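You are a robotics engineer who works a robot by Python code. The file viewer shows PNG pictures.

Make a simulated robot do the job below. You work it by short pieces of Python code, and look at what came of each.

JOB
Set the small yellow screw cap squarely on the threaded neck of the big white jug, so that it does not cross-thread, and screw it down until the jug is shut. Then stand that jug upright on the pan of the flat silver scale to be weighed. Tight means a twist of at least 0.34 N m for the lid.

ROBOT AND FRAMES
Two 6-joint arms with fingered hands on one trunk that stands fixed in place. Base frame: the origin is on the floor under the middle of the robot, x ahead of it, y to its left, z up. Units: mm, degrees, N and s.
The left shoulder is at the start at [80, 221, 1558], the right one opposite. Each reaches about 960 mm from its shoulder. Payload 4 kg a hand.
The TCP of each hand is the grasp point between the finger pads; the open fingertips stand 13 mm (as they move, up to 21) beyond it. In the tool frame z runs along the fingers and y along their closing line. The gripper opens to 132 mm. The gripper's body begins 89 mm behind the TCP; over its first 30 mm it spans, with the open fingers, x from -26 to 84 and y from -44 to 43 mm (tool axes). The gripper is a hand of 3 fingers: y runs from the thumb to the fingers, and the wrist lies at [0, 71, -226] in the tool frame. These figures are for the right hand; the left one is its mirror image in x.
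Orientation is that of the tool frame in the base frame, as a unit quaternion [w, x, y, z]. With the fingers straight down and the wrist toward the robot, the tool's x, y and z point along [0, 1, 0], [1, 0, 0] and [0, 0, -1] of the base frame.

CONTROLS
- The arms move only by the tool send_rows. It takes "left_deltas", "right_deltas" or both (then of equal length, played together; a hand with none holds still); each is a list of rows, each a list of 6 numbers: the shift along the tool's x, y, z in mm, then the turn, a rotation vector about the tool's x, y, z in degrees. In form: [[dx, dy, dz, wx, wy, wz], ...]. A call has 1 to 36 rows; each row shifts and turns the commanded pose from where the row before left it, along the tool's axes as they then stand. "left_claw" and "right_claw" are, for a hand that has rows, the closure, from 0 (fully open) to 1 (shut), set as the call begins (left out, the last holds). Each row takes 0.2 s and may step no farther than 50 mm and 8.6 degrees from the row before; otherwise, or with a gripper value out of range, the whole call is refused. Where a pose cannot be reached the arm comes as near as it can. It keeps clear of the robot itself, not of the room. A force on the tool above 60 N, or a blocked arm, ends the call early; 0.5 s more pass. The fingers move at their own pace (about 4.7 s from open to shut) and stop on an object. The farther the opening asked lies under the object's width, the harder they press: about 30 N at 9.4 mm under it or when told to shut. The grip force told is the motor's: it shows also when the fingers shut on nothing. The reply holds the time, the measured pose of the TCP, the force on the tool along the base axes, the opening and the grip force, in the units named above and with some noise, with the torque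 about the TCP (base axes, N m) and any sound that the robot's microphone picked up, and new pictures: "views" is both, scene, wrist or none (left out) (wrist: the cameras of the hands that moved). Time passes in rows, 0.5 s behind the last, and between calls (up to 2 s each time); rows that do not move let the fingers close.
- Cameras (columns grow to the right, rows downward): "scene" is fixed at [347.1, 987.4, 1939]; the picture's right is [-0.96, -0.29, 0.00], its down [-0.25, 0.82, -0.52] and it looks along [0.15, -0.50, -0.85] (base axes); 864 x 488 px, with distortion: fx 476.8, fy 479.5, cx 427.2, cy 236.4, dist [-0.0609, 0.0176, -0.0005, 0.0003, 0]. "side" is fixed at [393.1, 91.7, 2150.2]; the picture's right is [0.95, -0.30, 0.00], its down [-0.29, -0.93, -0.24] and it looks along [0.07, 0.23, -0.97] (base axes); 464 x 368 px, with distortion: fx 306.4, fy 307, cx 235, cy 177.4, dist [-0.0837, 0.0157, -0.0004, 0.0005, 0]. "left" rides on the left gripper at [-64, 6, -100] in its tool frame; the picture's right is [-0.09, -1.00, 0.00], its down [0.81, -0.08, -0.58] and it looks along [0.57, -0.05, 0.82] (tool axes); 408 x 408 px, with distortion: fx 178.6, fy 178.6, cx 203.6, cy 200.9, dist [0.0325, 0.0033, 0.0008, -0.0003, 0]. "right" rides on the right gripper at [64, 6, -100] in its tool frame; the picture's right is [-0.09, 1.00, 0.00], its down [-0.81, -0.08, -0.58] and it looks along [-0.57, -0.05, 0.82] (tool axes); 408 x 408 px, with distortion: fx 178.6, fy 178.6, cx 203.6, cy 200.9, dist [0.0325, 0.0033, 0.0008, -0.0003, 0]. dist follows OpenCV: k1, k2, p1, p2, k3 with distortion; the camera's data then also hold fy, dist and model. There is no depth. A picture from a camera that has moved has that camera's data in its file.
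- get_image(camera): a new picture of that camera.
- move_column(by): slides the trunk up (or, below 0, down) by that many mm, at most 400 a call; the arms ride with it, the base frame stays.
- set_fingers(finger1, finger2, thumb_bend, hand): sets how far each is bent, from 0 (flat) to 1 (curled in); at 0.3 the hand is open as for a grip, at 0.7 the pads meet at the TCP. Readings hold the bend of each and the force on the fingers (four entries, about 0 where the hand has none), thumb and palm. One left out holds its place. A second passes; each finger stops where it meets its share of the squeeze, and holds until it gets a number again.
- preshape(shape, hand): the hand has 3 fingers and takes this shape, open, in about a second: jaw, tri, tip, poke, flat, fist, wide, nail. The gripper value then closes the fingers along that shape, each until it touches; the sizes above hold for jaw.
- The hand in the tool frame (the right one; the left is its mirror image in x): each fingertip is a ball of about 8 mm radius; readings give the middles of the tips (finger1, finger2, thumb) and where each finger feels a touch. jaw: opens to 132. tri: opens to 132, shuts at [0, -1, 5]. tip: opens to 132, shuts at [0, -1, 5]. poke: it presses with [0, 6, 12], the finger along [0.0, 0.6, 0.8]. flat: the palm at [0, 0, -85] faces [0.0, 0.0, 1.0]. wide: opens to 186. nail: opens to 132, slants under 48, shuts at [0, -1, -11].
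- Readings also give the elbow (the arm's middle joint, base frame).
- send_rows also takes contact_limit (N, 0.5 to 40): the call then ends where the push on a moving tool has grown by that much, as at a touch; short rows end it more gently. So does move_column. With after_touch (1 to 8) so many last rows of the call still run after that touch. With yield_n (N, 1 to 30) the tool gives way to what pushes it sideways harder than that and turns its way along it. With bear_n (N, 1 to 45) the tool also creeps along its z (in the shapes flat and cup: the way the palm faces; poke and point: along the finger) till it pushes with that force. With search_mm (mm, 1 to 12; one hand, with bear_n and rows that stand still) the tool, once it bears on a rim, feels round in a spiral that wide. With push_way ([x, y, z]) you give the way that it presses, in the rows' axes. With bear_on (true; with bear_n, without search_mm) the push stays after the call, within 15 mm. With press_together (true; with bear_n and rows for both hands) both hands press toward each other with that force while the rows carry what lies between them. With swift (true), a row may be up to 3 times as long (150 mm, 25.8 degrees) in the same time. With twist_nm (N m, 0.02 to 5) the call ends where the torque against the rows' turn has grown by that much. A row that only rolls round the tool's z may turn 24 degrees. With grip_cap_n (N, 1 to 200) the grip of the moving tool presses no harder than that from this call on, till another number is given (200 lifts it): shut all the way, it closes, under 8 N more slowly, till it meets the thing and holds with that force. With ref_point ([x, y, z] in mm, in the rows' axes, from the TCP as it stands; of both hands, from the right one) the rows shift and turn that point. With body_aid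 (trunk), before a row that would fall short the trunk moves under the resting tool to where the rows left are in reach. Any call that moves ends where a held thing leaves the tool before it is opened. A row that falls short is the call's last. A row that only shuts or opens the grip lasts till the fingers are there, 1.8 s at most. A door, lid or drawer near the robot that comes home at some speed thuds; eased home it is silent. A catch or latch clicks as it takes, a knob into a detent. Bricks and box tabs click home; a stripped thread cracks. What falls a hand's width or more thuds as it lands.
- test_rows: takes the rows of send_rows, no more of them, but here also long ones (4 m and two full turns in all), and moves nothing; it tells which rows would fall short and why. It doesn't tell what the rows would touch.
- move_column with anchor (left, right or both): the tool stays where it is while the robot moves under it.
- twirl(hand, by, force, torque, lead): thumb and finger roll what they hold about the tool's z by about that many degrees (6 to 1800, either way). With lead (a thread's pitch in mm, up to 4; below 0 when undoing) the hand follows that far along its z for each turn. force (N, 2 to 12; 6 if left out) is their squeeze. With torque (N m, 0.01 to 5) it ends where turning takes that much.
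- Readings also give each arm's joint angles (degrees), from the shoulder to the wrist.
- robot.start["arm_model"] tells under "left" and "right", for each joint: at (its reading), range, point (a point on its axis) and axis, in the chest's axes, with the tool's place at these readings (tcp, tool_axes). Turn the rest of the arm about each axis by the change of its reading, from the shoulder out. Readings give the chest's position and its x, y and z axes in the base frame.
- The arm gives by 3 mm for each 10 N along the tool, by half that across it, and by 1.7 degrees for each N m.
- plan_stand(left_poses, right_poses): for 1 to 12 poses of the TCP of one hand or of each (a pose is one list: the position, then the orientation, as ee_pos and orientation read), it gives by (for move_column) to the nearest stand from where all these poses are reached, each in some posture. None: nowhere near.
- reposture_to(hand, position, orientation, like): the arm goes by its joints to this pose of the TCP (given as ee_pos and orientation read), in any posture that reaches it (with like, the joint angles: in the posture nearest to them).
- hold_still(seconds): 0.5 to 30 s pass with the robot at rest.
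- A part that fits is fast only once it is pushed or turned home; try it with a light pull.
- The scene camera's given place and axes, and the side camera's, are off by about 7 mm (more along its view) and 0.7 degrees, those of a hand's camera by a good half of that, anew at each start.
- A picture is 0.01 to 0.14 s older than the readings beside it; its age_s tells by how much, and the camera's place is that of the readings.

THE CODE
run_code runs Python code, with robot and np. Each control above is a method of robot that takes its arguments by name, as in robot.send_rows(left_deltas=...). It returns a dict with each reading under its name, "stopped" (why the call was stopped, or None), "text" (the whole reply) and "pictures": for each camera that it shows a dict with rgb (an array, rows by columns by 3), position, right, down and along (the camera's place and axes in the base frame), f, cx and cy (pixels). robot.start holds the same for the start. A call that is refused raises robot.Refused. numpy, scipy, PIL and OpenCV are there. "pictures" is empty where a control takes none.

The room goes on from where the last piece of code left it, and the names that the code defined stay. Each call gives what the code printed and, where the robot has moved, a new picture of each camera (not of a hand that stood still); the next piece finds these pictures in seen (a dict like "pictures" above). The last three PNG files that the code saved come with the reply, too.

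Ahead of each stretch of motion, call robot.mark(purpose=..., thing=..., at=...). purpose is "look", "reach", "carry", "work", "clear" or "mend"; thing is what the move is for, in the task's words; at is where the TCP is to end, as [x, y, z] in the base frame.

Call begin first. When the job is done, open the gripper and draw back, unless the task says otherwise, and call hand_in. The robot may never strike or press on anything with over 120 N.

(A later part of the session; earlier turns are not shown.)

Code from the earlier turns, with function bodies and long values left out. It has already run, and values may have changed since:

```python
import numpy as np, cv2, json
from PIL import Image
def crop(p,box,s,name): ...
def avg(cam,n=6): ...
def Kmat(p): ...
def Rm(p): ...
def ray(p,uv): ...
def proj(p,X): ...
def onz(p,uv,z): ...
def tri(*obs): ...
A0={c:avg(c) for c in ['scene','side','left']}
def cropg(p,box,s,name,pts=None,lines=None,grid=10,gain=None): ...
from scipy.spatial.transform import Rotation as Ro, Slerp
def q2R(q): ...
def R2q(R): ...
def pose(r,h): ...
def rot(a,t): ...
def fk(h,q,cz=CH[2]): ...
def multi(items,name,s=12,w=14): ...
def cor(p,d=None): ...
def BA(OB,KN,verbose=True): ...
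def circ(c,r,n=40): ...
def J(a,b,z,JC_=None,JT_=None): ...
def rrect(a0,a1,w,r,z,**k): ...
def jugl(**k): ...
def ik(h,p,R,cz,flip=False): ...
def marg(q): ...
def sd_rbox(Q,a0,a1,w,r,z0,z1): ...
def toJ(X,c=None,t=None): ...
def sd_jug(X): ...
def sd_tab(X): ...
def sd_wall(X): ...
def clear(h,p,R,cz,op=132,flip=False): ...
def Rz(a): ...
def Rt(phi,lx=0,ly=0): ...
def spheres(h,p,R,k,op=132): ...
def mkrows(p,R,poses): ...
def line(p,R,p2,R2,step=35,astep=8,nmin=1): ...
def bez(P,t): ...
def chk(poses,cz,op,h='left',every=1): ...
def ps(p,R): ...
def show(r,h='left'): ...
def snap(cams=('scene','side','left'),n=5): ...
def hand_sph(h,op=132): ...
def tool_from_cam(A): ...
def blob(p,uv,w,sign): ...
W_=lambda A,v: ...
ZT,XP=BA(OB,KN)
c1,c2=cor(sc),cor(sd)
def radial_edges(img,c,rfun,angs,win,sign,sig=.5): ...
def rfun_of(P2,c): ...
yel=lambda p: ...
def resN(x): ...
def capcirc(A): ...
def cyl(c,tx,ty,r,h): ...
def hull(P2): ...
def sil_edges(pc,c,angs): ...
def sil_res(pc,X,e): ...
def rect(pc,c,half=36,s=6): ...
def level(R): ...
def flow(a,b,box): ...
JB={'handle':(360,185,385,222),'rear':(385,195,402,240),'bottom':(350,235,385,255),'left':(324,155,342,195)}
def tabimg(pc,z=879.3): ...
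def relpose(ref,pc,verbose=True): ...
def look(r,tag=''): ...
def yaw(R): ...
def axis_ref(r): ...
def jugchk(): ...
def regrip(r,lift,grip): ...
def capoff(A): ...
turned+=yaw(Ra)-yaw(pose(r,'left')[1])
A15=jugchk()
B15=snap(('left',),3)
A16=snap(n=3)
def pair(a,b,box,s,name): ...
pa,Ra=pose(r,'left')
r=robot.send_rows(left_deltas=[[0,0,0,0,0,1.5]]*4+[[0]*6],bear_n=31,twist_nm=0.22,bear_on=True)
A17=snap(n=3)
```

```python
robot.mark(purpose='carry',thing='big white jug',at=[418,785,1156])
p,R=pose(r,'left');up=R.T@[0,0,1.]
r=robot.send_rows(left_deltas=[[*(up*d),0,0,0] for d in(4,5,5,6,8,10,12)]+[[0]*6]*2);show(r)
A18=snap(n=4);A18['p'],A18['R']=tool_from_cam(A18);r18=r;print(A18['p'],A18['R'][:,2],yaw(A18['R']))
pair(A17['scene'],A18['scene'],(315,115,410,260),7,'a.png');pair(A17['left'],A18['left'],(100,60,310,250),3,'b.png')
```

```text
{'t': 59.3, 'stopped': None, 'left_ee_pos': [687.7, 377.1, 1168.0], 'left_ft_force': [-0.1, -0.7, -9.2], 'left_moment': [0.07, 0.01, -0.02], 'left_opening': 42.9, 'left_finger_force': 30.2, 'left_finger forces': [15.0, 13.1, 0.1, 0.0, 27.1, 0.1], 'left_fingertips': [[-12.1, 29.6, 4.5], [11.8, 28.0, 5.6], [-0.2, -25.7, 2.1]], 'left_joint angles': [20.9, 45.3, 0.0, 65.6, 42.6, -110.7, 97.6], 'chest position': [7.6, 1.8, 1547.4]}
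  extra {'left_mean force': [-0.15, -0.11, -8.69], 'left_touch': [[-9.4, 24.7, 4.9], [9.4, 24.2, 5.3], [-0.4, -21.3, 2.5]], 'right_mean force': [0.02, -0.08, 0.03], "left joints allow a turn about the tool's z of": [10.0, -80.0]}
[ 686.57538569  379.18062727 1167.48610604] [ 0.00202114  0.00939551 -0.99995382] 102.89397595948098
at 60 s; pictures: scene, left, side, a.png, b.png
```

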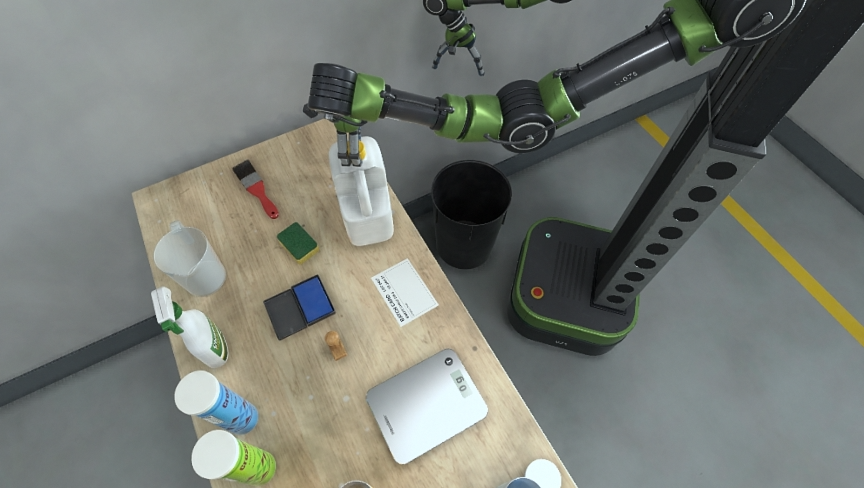

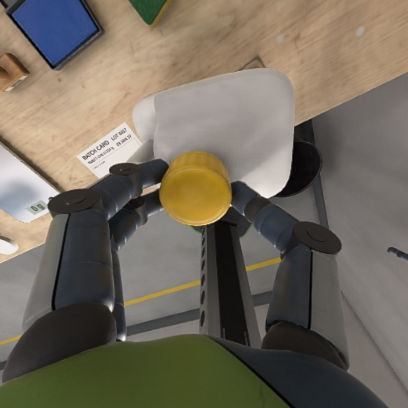

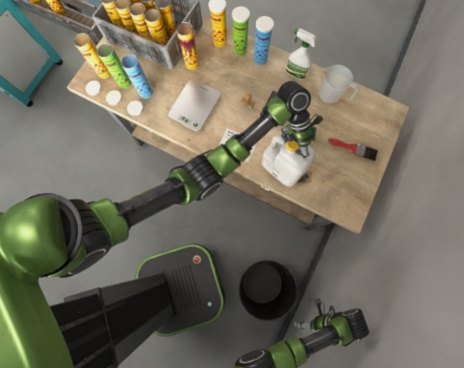

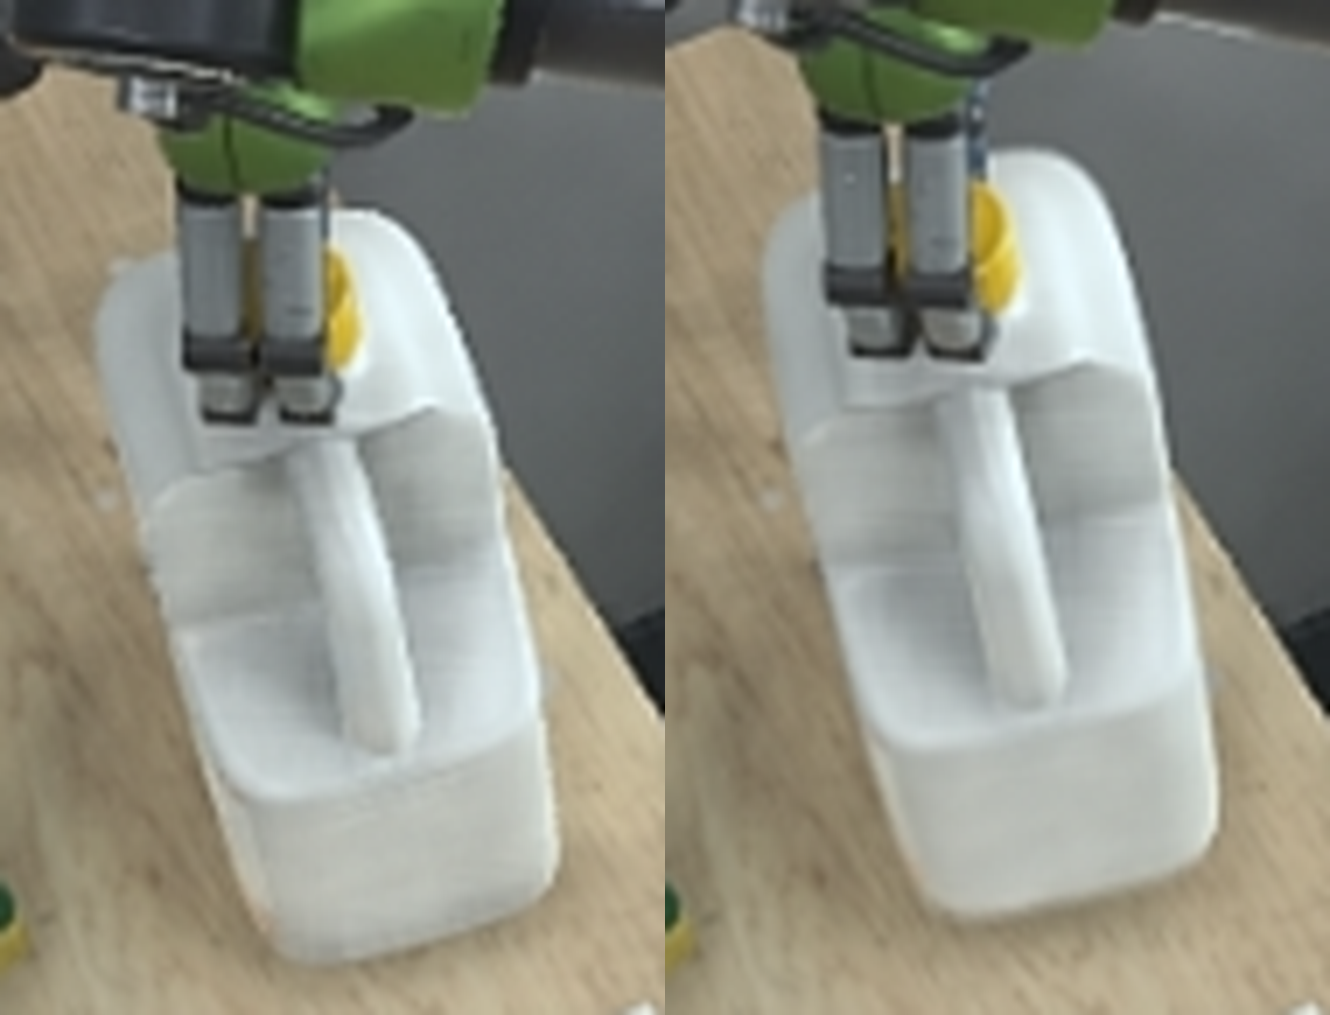

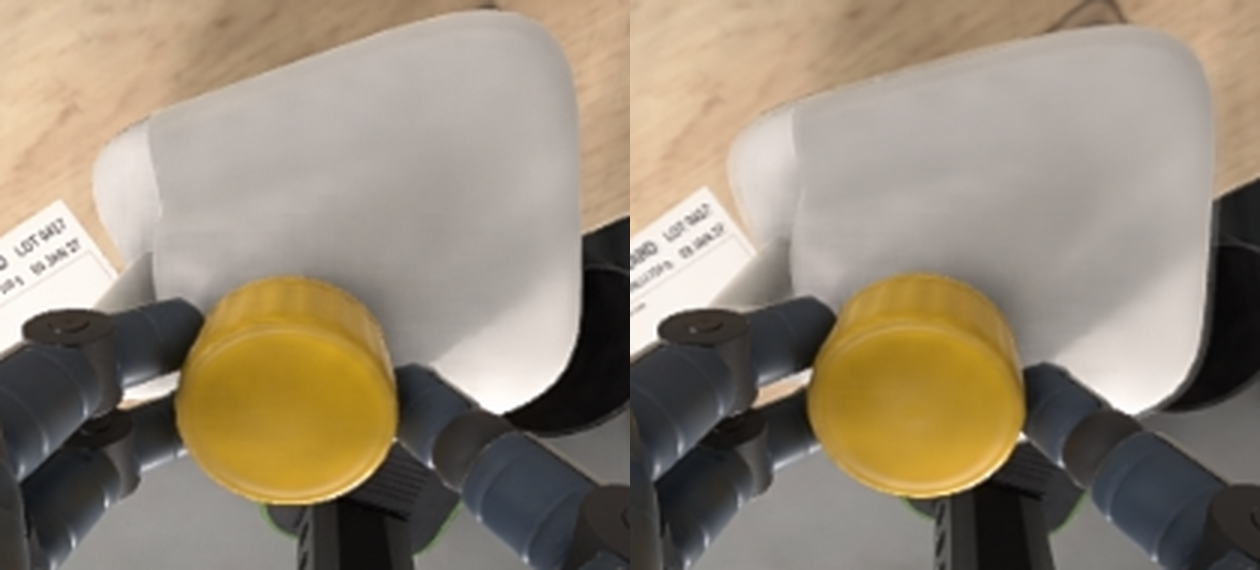

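```python
s18=cor(A18['scene']);d18=cor(A18['side'])
p=(A18['p']+r18['left_ee_pos'])/2;R=A18['R'];lift=p[2]-1140.5;print(p,lift)
def jl(c,t,dz):
    k=dict(JC_=np.array(c),JT_=t)
    return [rrect(-81,81,56,22,ZT+5+dz,**k),rrect(-82,82,56,22,1018+dz,**k),np.array([J(-27,-57,1027+dz,**k),J(-27,57,1027+dz,**k)])]
L=jl([686.5,379.5],-60,lift)
cropg(s18,(315,120,410,260),7,'a.png',lines=L);cropg(d18,(250,125,340,205),10,'b.png',lines=L)
ims=[]
for A in(B15,A16,A17,A18):
    g=A['left']['rgb'].mean(2)[145:185,160:235];g=g-cv2.GaussianBlur(g,(0,0),3);ims.append(cv2.resize(np.clip(g*12+128,0,255).astype(np.uint8),None,fx=8,fy=6,interpolation=cv2.INTER_CUBIC))
Image.fromarray(np.vstack(ims)).save('c.png')
SCN=np.array([onz(c1,uv,897) for uv in [(452.3,345.3),(491,413),(398.5,468),(363,392.3)]]);SCC=SCN.mean(0);U=(SCN[2]+SCN[3]-SCN[0]-SCN[1])/2;print(SCC,np.linalg.norm(U),np.degrees(np.arctan2(U[1],U[0])));U/=np.linalg.norm(U)
print('display/button u',[round((onz(c1,uv,897)-SCC)@U) for uv in [(449.5,373.5),(464,398),(444.5,363)]])
```

```text
[ 687.13769284  378.14031363 1167.74305302] 27.243053021637024
[406.35176497 776.31840236 897.        ] 219.1759312274612 45.245217062548654
display/button u [-74, -75, -75]
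at 60 s; pictures: a.png, b.png, c.png
```

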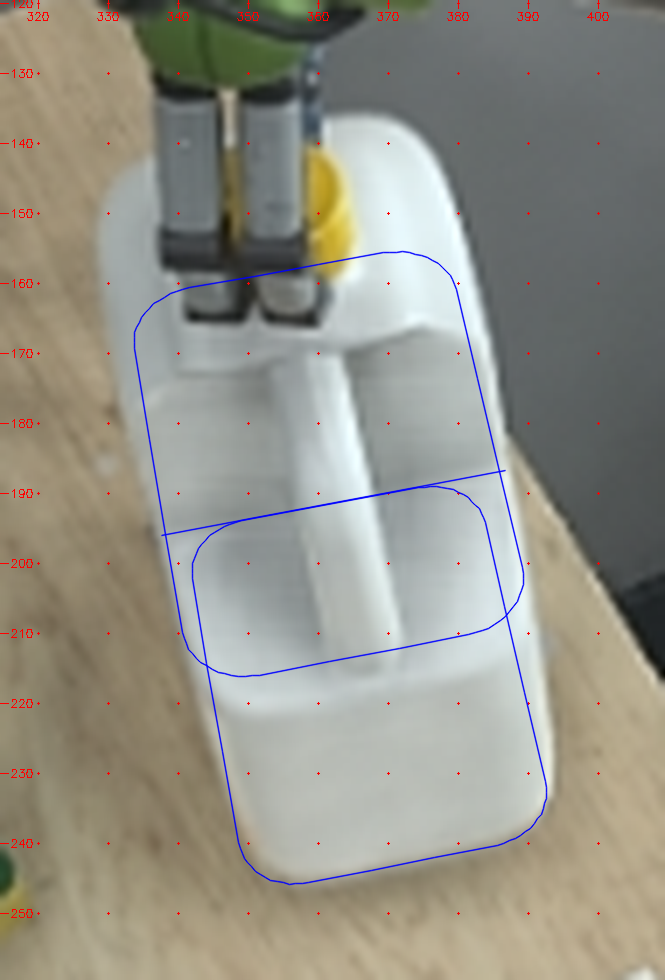

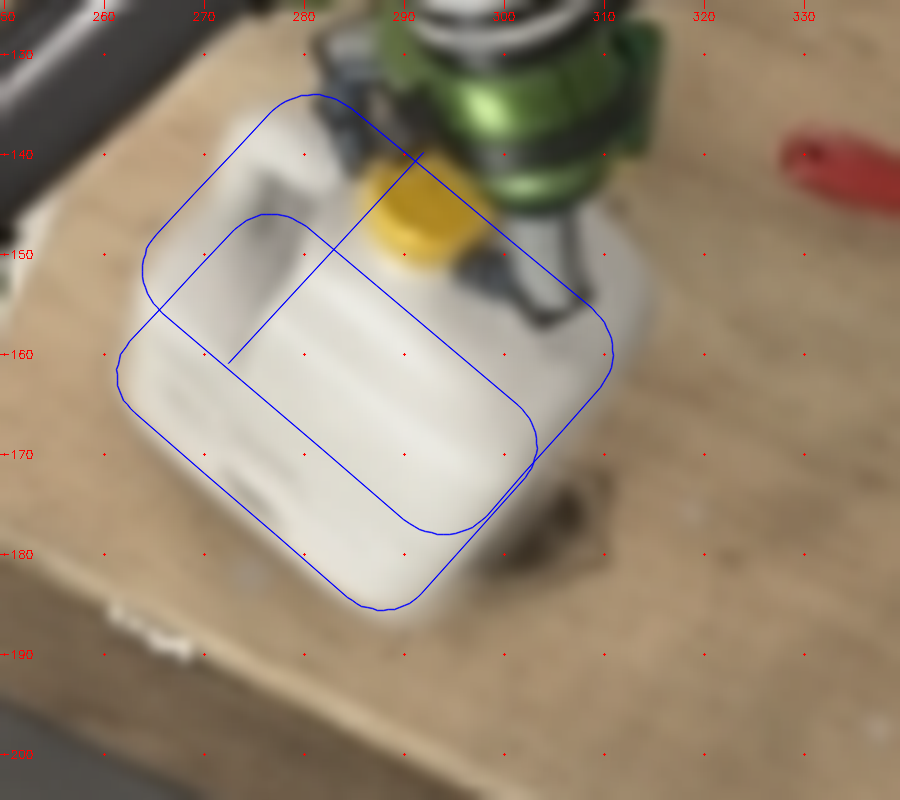

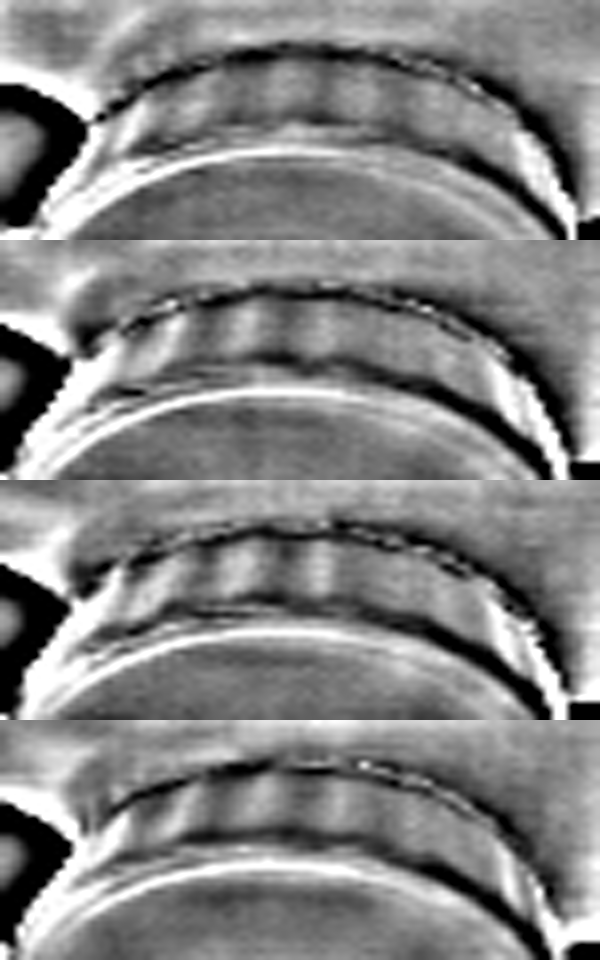

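```python
TG=SCC+15*U;RE=Rt(yaw(R)+105);PE=np.array([*(TG-RE@[0,1.8,0])[:2],1174.])
n=22;path=[]
tilt=Ro.from_matrix(Rt(yaw(R)).T@R).as_rotvec()
for i in range(1,n+1):
    t=i/n;s=t*t*(3-2*t)
    q=p+(PE-p)*s+[0,0,34*np.sin(np.pi*t)]
    path.append((q,Rt(yaw(R)+105*(.6*s+.4*t))@Ro.from_rotvec(tilt*(1-s)).as_matrix()))
chk(path,1547,44,every=3)
rows=mkrows(p,R,path);t=robot.test_rows(left_deltas=rows)['text'];print(t,np.abs(rows).max(0))
if t.startswith('every'):
    r=robot.send_rows(left_deltas=rows);show(r)
    A19=snap(n=4);A19['p'],A19['R']=tool_from_cam(A19);r19=r;print(PE,A19['p'],A19['R'][:,2],yaw(A19['R']))
    L=jl(TG[:2],45,A19['p'][2]-1140.5)[:1]
    cropg(cor(A19['scene']),(320,300,520,488),5,'a.png',lines=L);cropg(cor(A19['side']),(150,50,240,140),10,'b.png',lines=L)
```

```text
0 [ 686.  381. 1173.] ([21.0, 45.0, 0.0, 65.0, 42.0, -109.0, 99.0], 'D', 646, 'jug', 24, 'tab', 280, 'wall', 411)
3 [ 664.  414. 1187.] ([25.0, 43.0, 0.0, 73.0, 42.0, -109.0, 108.0], 'D', 623, 'jug', 38, 'tab', 294, 'wall', 446)
6 [ 623.  476. 1198.] ([32.0, 39.0, 0.0, 81.0, 41.0, -107.0, 117.0], 'D', 596, 'jug', 74, 'tab', 306, 'wall', 516)
9 [ 571.  555. 1204.] ([41.0, 37.0, 0.0, 85.0, 39.0, -104.0, 125.0], 'D', 579, 'jug', 131, 'tab', 312, 'wall', 610)
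12 [ 517.  638. 1204.] ([50.0, 37.0, 0.0, 85.0, 35.0, -100.0, 131.0], 'D', 579, 'jug', 222, 'tab', 312, 'wall', 715)
15 [ 468.  713. 1199.] ([57.0, 39.0, 0.0, 82.0, 30.0, -93.0, 137.0], 'D', 593, 'jug', 312, 'tab', 307, 'wall', 719)
18 [ 432.  767. 1188.] ([61.0, 41.0, 0.0, 76.0, 26.0, -86.0, 143.0], 'D', 611, 'jug', 372, 'tab', 296, 'wall', 719)
21 [ 419.  788. 1174.] ([63.0, 41.0, 0.0, 74.0, 22.0, -81.0, 148.0], 'D', 619, 'jug', 377, 'tab', 282, 'wall', 719)
every row is in reach
left fingertips at the last pose, as now bent (base frame): [[387.0, 784.0, 1169.0], [400.0, 763.0, 1169.0], [442.0, 799.0, 1172.0]] [2.31221067e+01 3.08237338e+01 4.85621524e+00 2.41941803e-02
 5.09168807e-02 6.19271923e+00]
{'t': 65.2, 'stopped': None, 'left_ee_pos': [419.2, 787.5, 1174.3], 'left_ft_force': [0.6, 1.2, -7.7], 'left_moment': [0.14, -0.22, -0.01], 'left_opening': 41.2, 'left_finger_force': 30.0, 'left_finger forces': [15.1, 13.4, 0.1, 0.0, 27.7, 0.0], 'left_fingertips': [[-12.2, 29.2, 4.9], [11.8, 28.0, 5.6], [-0.3, -26.8, 2.6]], 'left_joint angles': [62.8, 40.2, 0.0, 76.1, 22.0, -81.8, 148.7], 'chest position': [4.9, 4.5, 1546.4]}
  extra {'left_touch': [[-10.2, 23.8, 5.4], [7.9, 24.0, 4.8], [-0.5, -21.1, 3.3]], "left joints allow a turn about the tool's z of": [100.0, -20.0]}
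[ 418.50374175  787.81240782 1174.        ] [ 417.49282941  787.29478753 1172.02387337] [ 7.83282735e-05  2.39885490e-03 -9.99997120e-01] 207.9061764677129
at 66 s; pictures: scene, left, side, a.png, b.png
```

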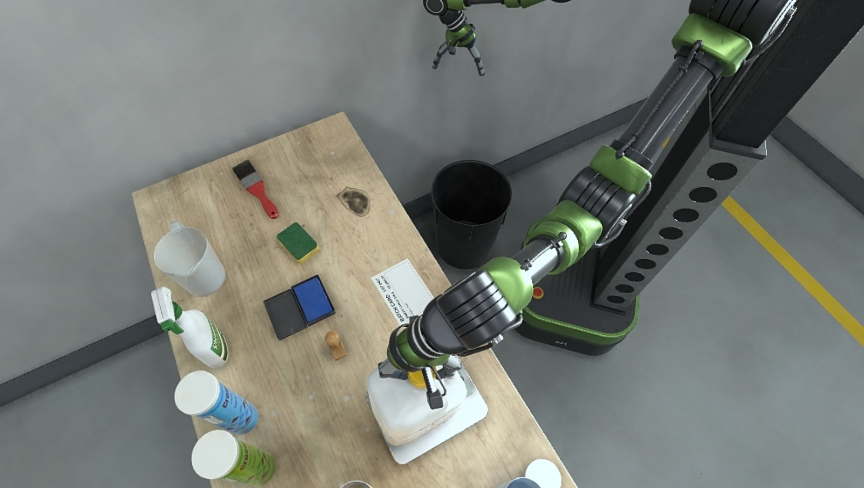

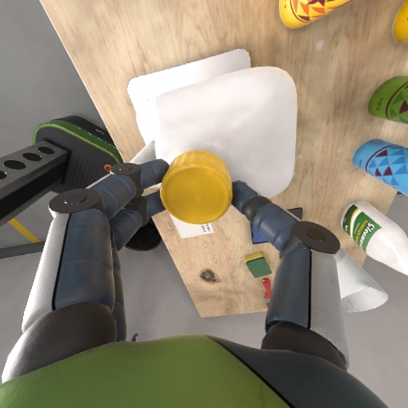

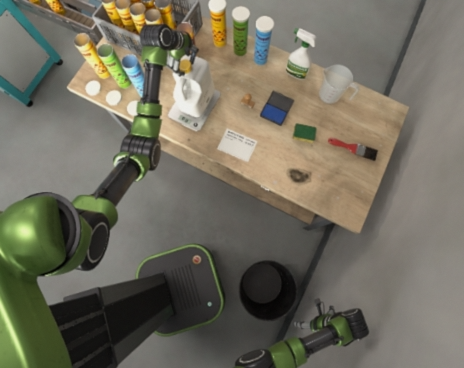

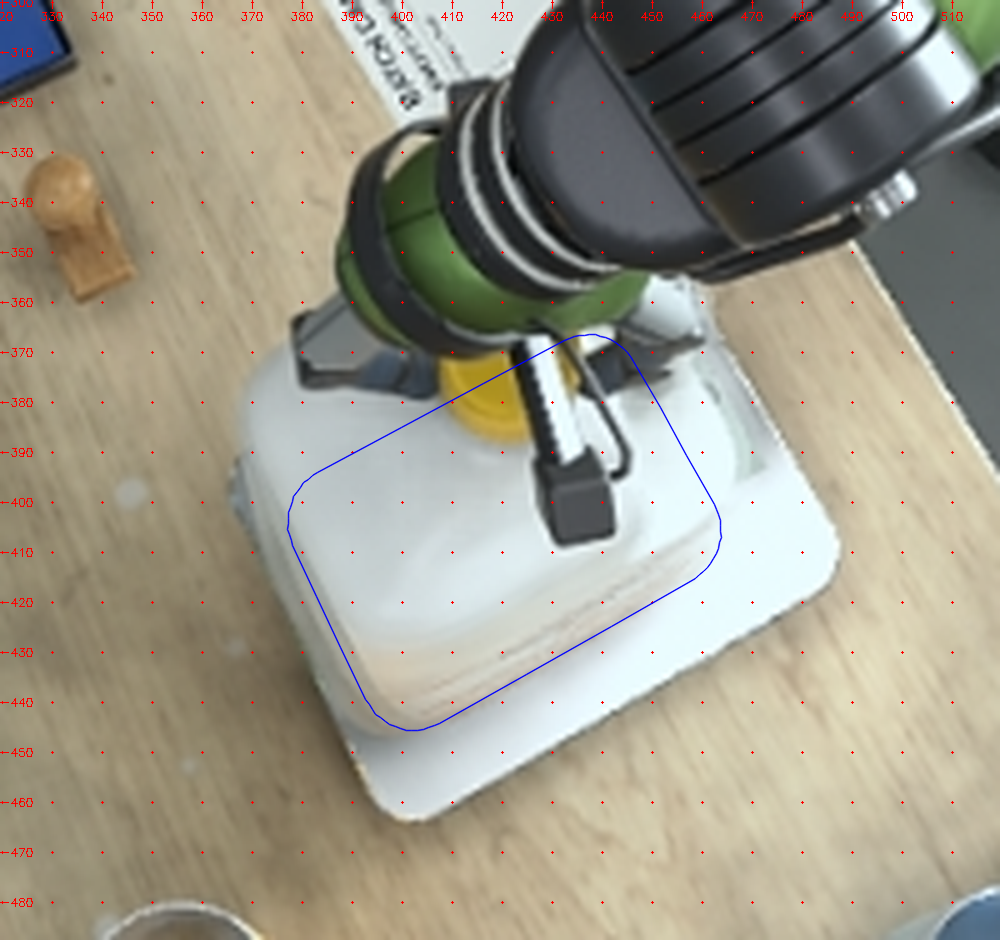

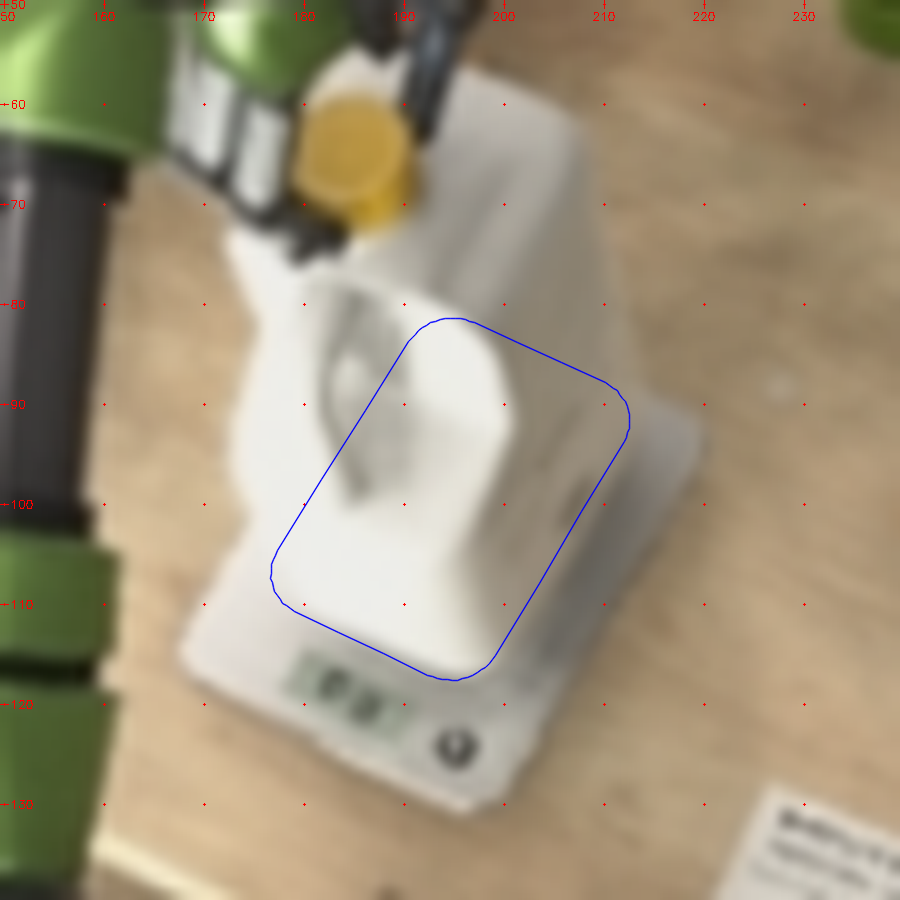

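```python
R=A19['R'];sh=-1.0*U
rows=[[*(R.T@(sh+[0,0,-4.5])),0,0,0]]*2+[[*(R.T@[0,0,-3.]),0,0,0]]+[[*(R.T@[0,0,-1.3]),0,0,0]]*11
r=robot.send_rows(left_deltas=rows,contact_limit=7);show(r)
A20=snap(n=4);r20=r
cropg(cor(A20['scene']),(320,300,520,488),5,'a.png');cropg(cor(A20['side']),(150,50,240,140),10,'b.png',grid=0)
```

```text
{'t': 70.7, 'stopped': "stopped in row 10 (left hand): the force on the tool changed by as much as was asked; the commanded pose now lies on the row's line, as far along as the tool got", 'left_ee_pos': [418.1, 785.2, 1157.8], 'left_ft_force': [0.7, 0.0, -4.3], 'left_moment': [-0.04, 0.11, 0.0], 'left_opening': 41.2, 'left_finger_force': 29.4, 'left_finger forces': [15.8, 13.4, 0.1, 0.0, 27.7, 0.0], 'left_fingertips': [[-12.2, 29.2, 4.9], [11.4, 26.9, 4.5], [-0.3, -26.8, 2.6]], 'left_joint angles': [62.9, 39.3, 0.0, 75.0, 22.0, -80.3, 147.9], 'chest position': [4.9, 4.3, 1546.4]}
  extra {'left_touch': [[-10.0, 24.3, 3.8], [7.8, 23.1, 4.5], [-1.9, -20.8, 4.0]], "left joints allow a turn about the tool's z of": [90.0, -20.0], 'stopped in row 10 (left hand)': "the force on the tool changed by as much as was asked; the commanded pose now lies on the row's line, as far along as the tool got"}
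at 71 s; pictures: scene, left, side, a.png, b.png
```

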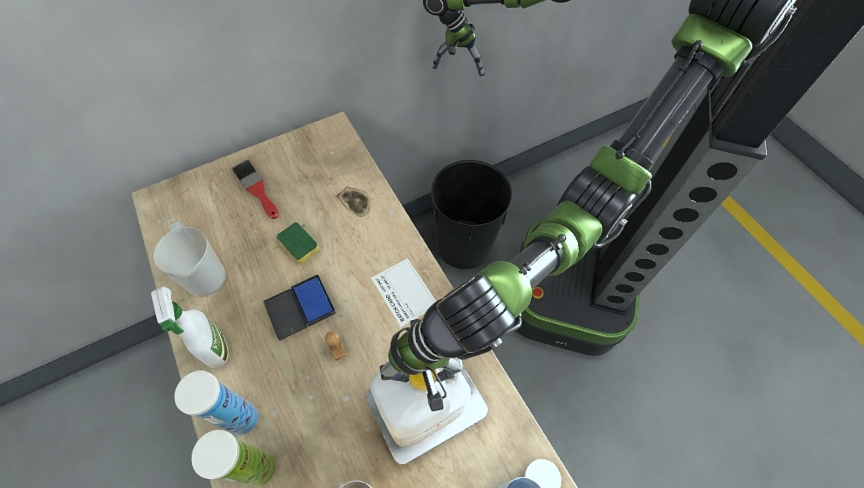

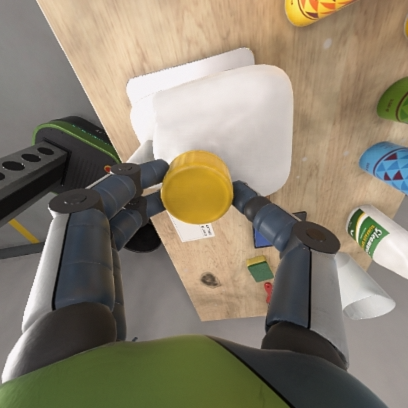

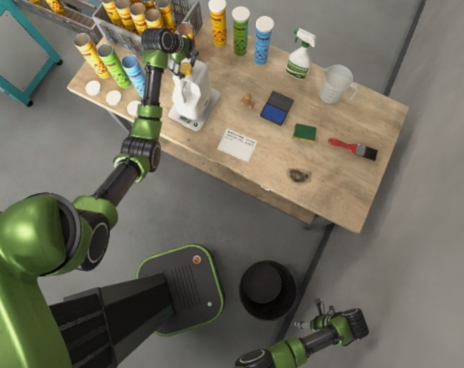

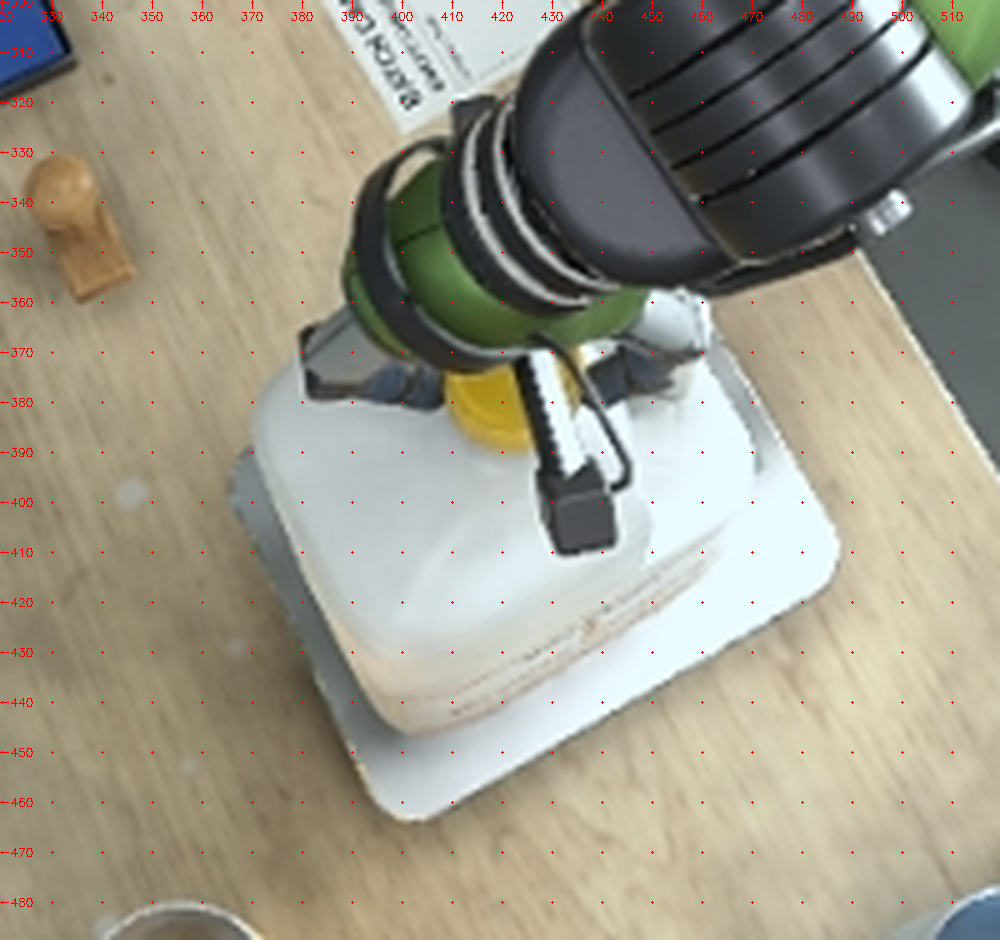

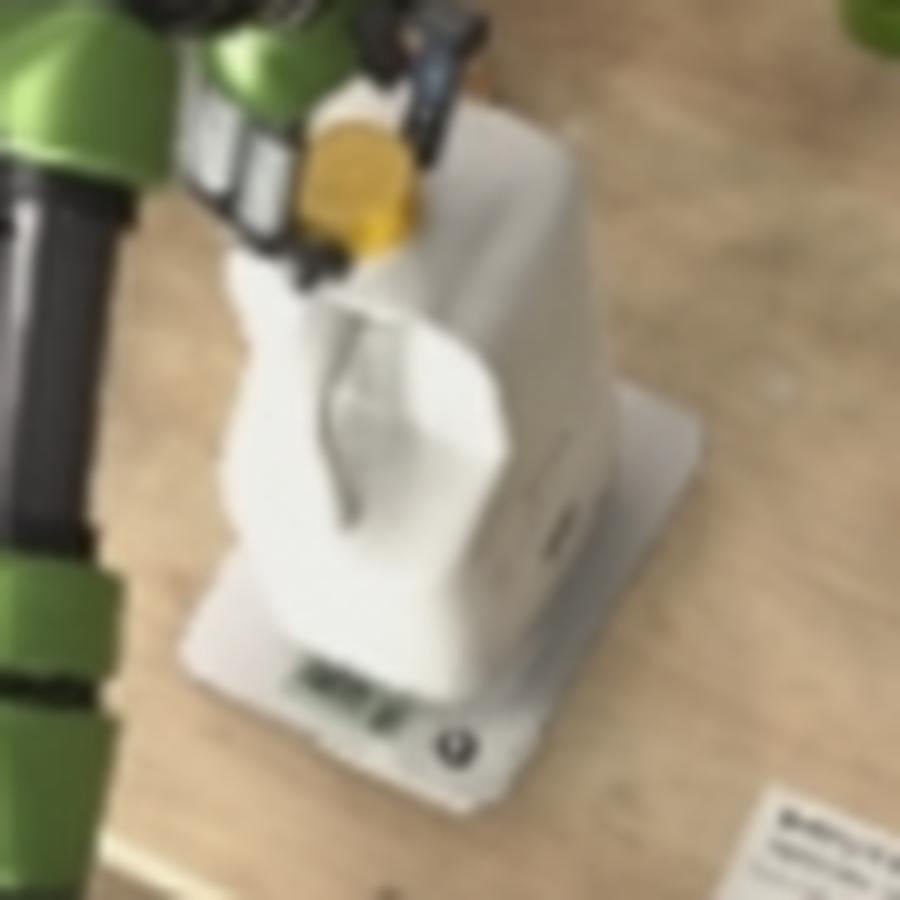

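```python
r=robot.send_rows(left_deltas=[[0,0,1.6,0,0,0]]);show(r)
p,R=pose(r,'left');PB=np.array([352,690,1245.])
path=[(bez([p,p+[0,0,60],p+[0,0,90],PB],t),R) for t in np.arange(1,9)/8]
chk(path,1547,100,every=2)
rows=[[0]*6]*3+mkrows(p,R,path);t=robot.test_rows(left_deltas=rows)['text'];print(t)
if t.startswith('every') and r['left_ft_force'][2]>-4.5:
    robot.mark(purpose='clear',thing='big white jug',at=[float(x) for x in PB])
    r=robot.send_rows(left_deltas=rows,left_claw=0.0);show(r)
    A21=snap(n=6)
    L=jl(TG[:2],45,18)[:1]
    cropg(cor(A21['scene']),(320,300,520,488),5,'a.png',lines=L,grid=0)
    uv=proj(cor(A21['left']),[360,720,897])[0].astype(int)
    cropg(cor(A21['left']),(max(0,uv[0]-50),max(0,uv[1]-70),uv[0]+130,uv[1]+70),6,'b.png',grid=0)
    pair(A0['side'],A21['side'],(60,0,420,240),3,'c.png')
```

```text
{'t': 71.2, 'stopped': None, 'left_ee_pos': [419.0, 785.1, 1157.7], 'left_ft_force': [0.7, 0.2, -3.0], 'left_moment': [-0.04, 0.12, 0.02], 'left_opening': 41.2, 'left_finger_force': 30.4, 'left_finger forces': [16.0, 13.5, 0.0, 0.1, 27.8, 0.0], 'left_fingertips': [[-12.2, 29.2, 4.9], [11.4, 26.9, 4.5], [-0.3, -26.8, 2.6]], 'left_joint angles': [62.8, 39.3, 0.0, 74.8, 22.0, -80.1, 147.9], 'chest position': [5.9, 3.4, 1547.1]}
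  extra {'left_touch': [[-10.1, 23.5, 4.4], [7.6, 23.6, 4.5], [-1.6, -22.5, 2.8]], "left joints allow a turn about the tool's z of": [90.0, -20.0]}
0 [ 419.  785. 1179.] ([62.0, 40.0, 0.0, 75.0, 22.0, -82.0, 149.0], 'D', 615, 'jug', 377, 'tab', 287, 'wall', 719)
2 [ 415.  780. 1212.] ([63.0, 42.0, 0.0, 79.0, 21.0, -87.0, 151.0], 'D', 602, 'jug', 377, 'tab', 320, 'wall', 719)
4 [ 403.  762. 1234.] ([63.0, 40.0, 0.0, 86.0, 22.0, -92.0, 152.0], 'D', 577, 'jug', 378, 'tab', 342, 'wall', 719)
6 [ 374.  721. 1244.] ([64.0, 35.0, 0.0, 98.0, 22.0, -98.0, 155.0], 'D', 527, 'jug', 381, 'tab', 352, 'wall', 719)
7 [ 352.  690. 1245.] ([64.0, 30.0, 0.0, 107.0, 23.0, -102.0, 156.0], 'D', 489, 'jug', 374, 'tab', 353, 'wall', 719)
every row is in reach
left fingertips at the last pose, as now bent (base frame): [[320.0, 688.0, 1239.0], [333.0, 667.0, 1240.0], [375.0, 703.0, 1241.0]]
{'t': 76.0, 'stopped': None, 'left_ee_pos': [350.8, 689.5, 1243.2], 'left_ft_force': [-0.3, 0.2, -0.2], 'left_moment': [0.0, 0.0, -0.01], 'left_opening': 131.9, 'left_finger_force': 0.0, 'left_finger forces': [0.1, 0.0, 0.1, 0.1, 0.0, 0.0], 'left_fingertips': [[-12.6, 74.0, 6.2], [11.1, 73.7, 6.1], [-0.1, -75.6, 4.0]], 'left_joint angles': [64.8, 30.1, 0.0, 107.6, 23.4, -102.5, 155.6], 'chest position': [3.7, 1.0, 1546.5]}
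  extra {"left joints allow a turn about the tool's z of": [30.0, -20.0]}
at 76 s; pictures: scene, left, side, a.png, b.png
```

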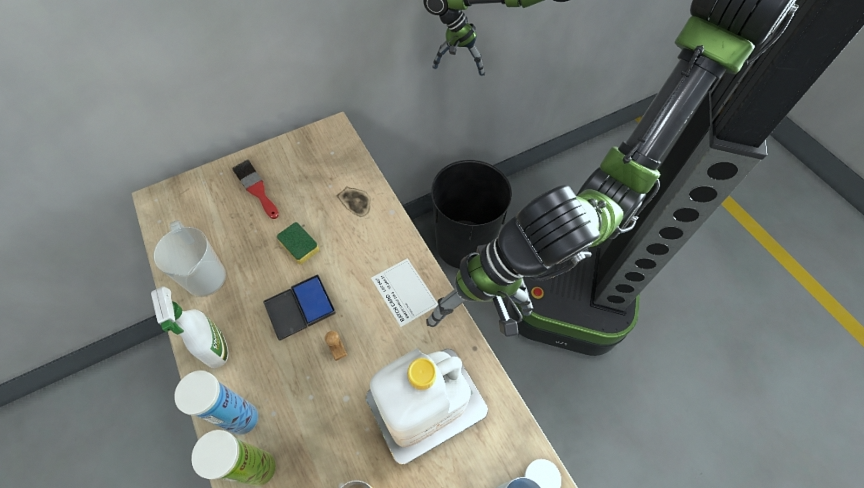

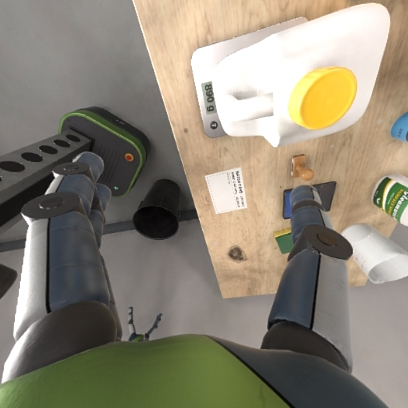

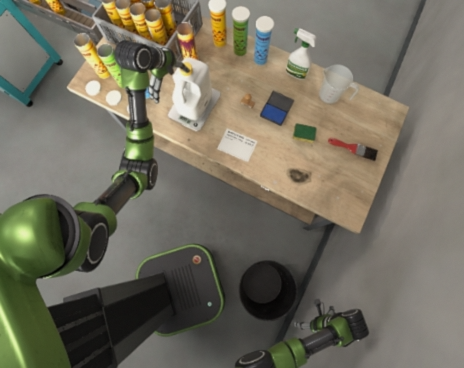

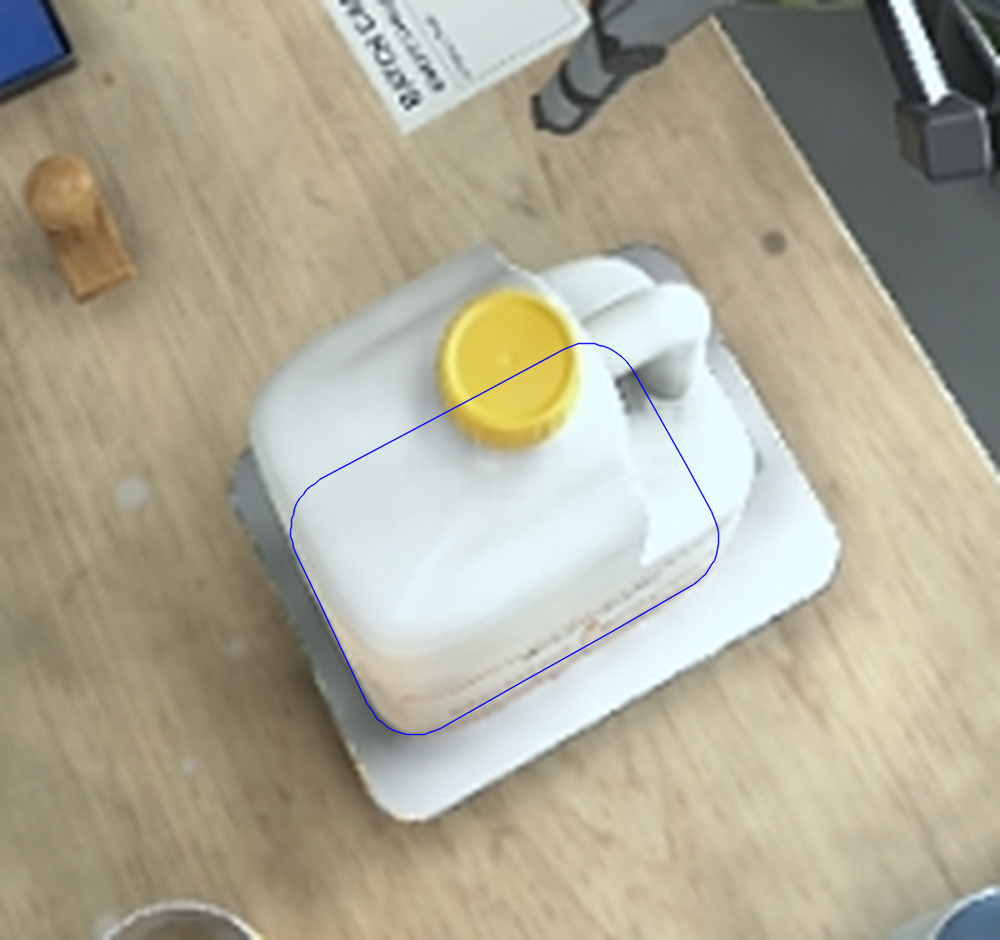

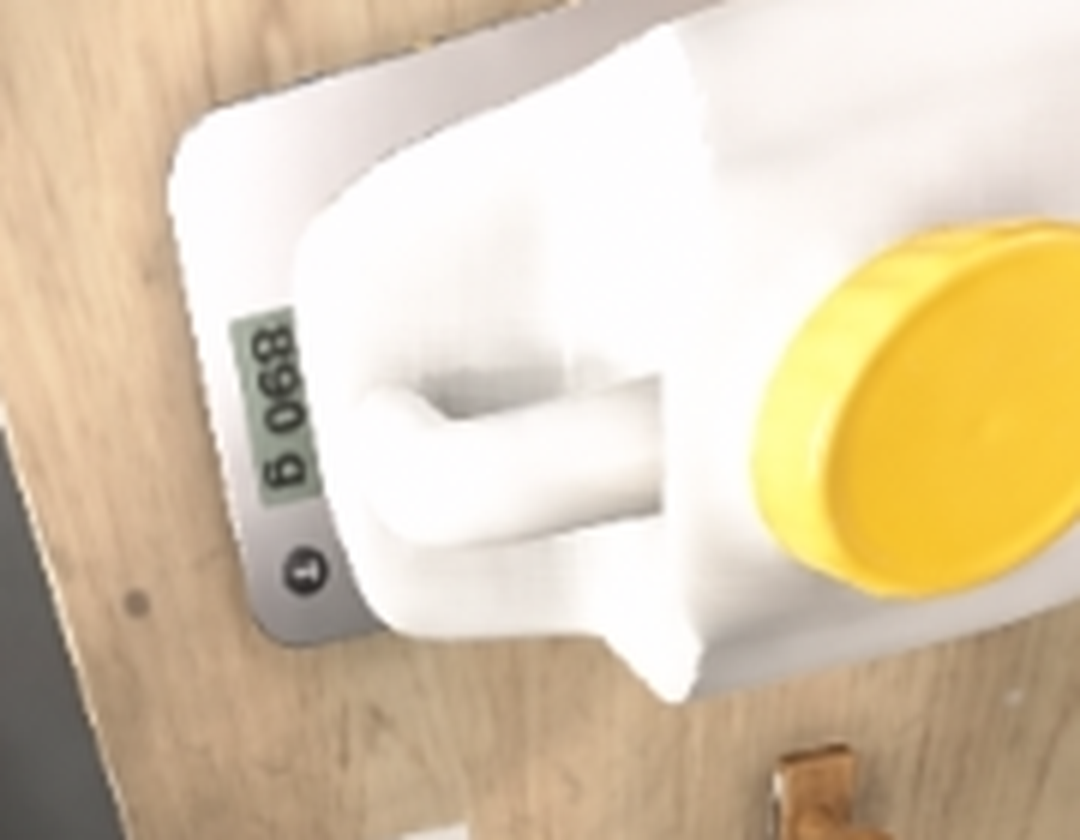

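Request:
hand_in()

```text
Handed in.
```

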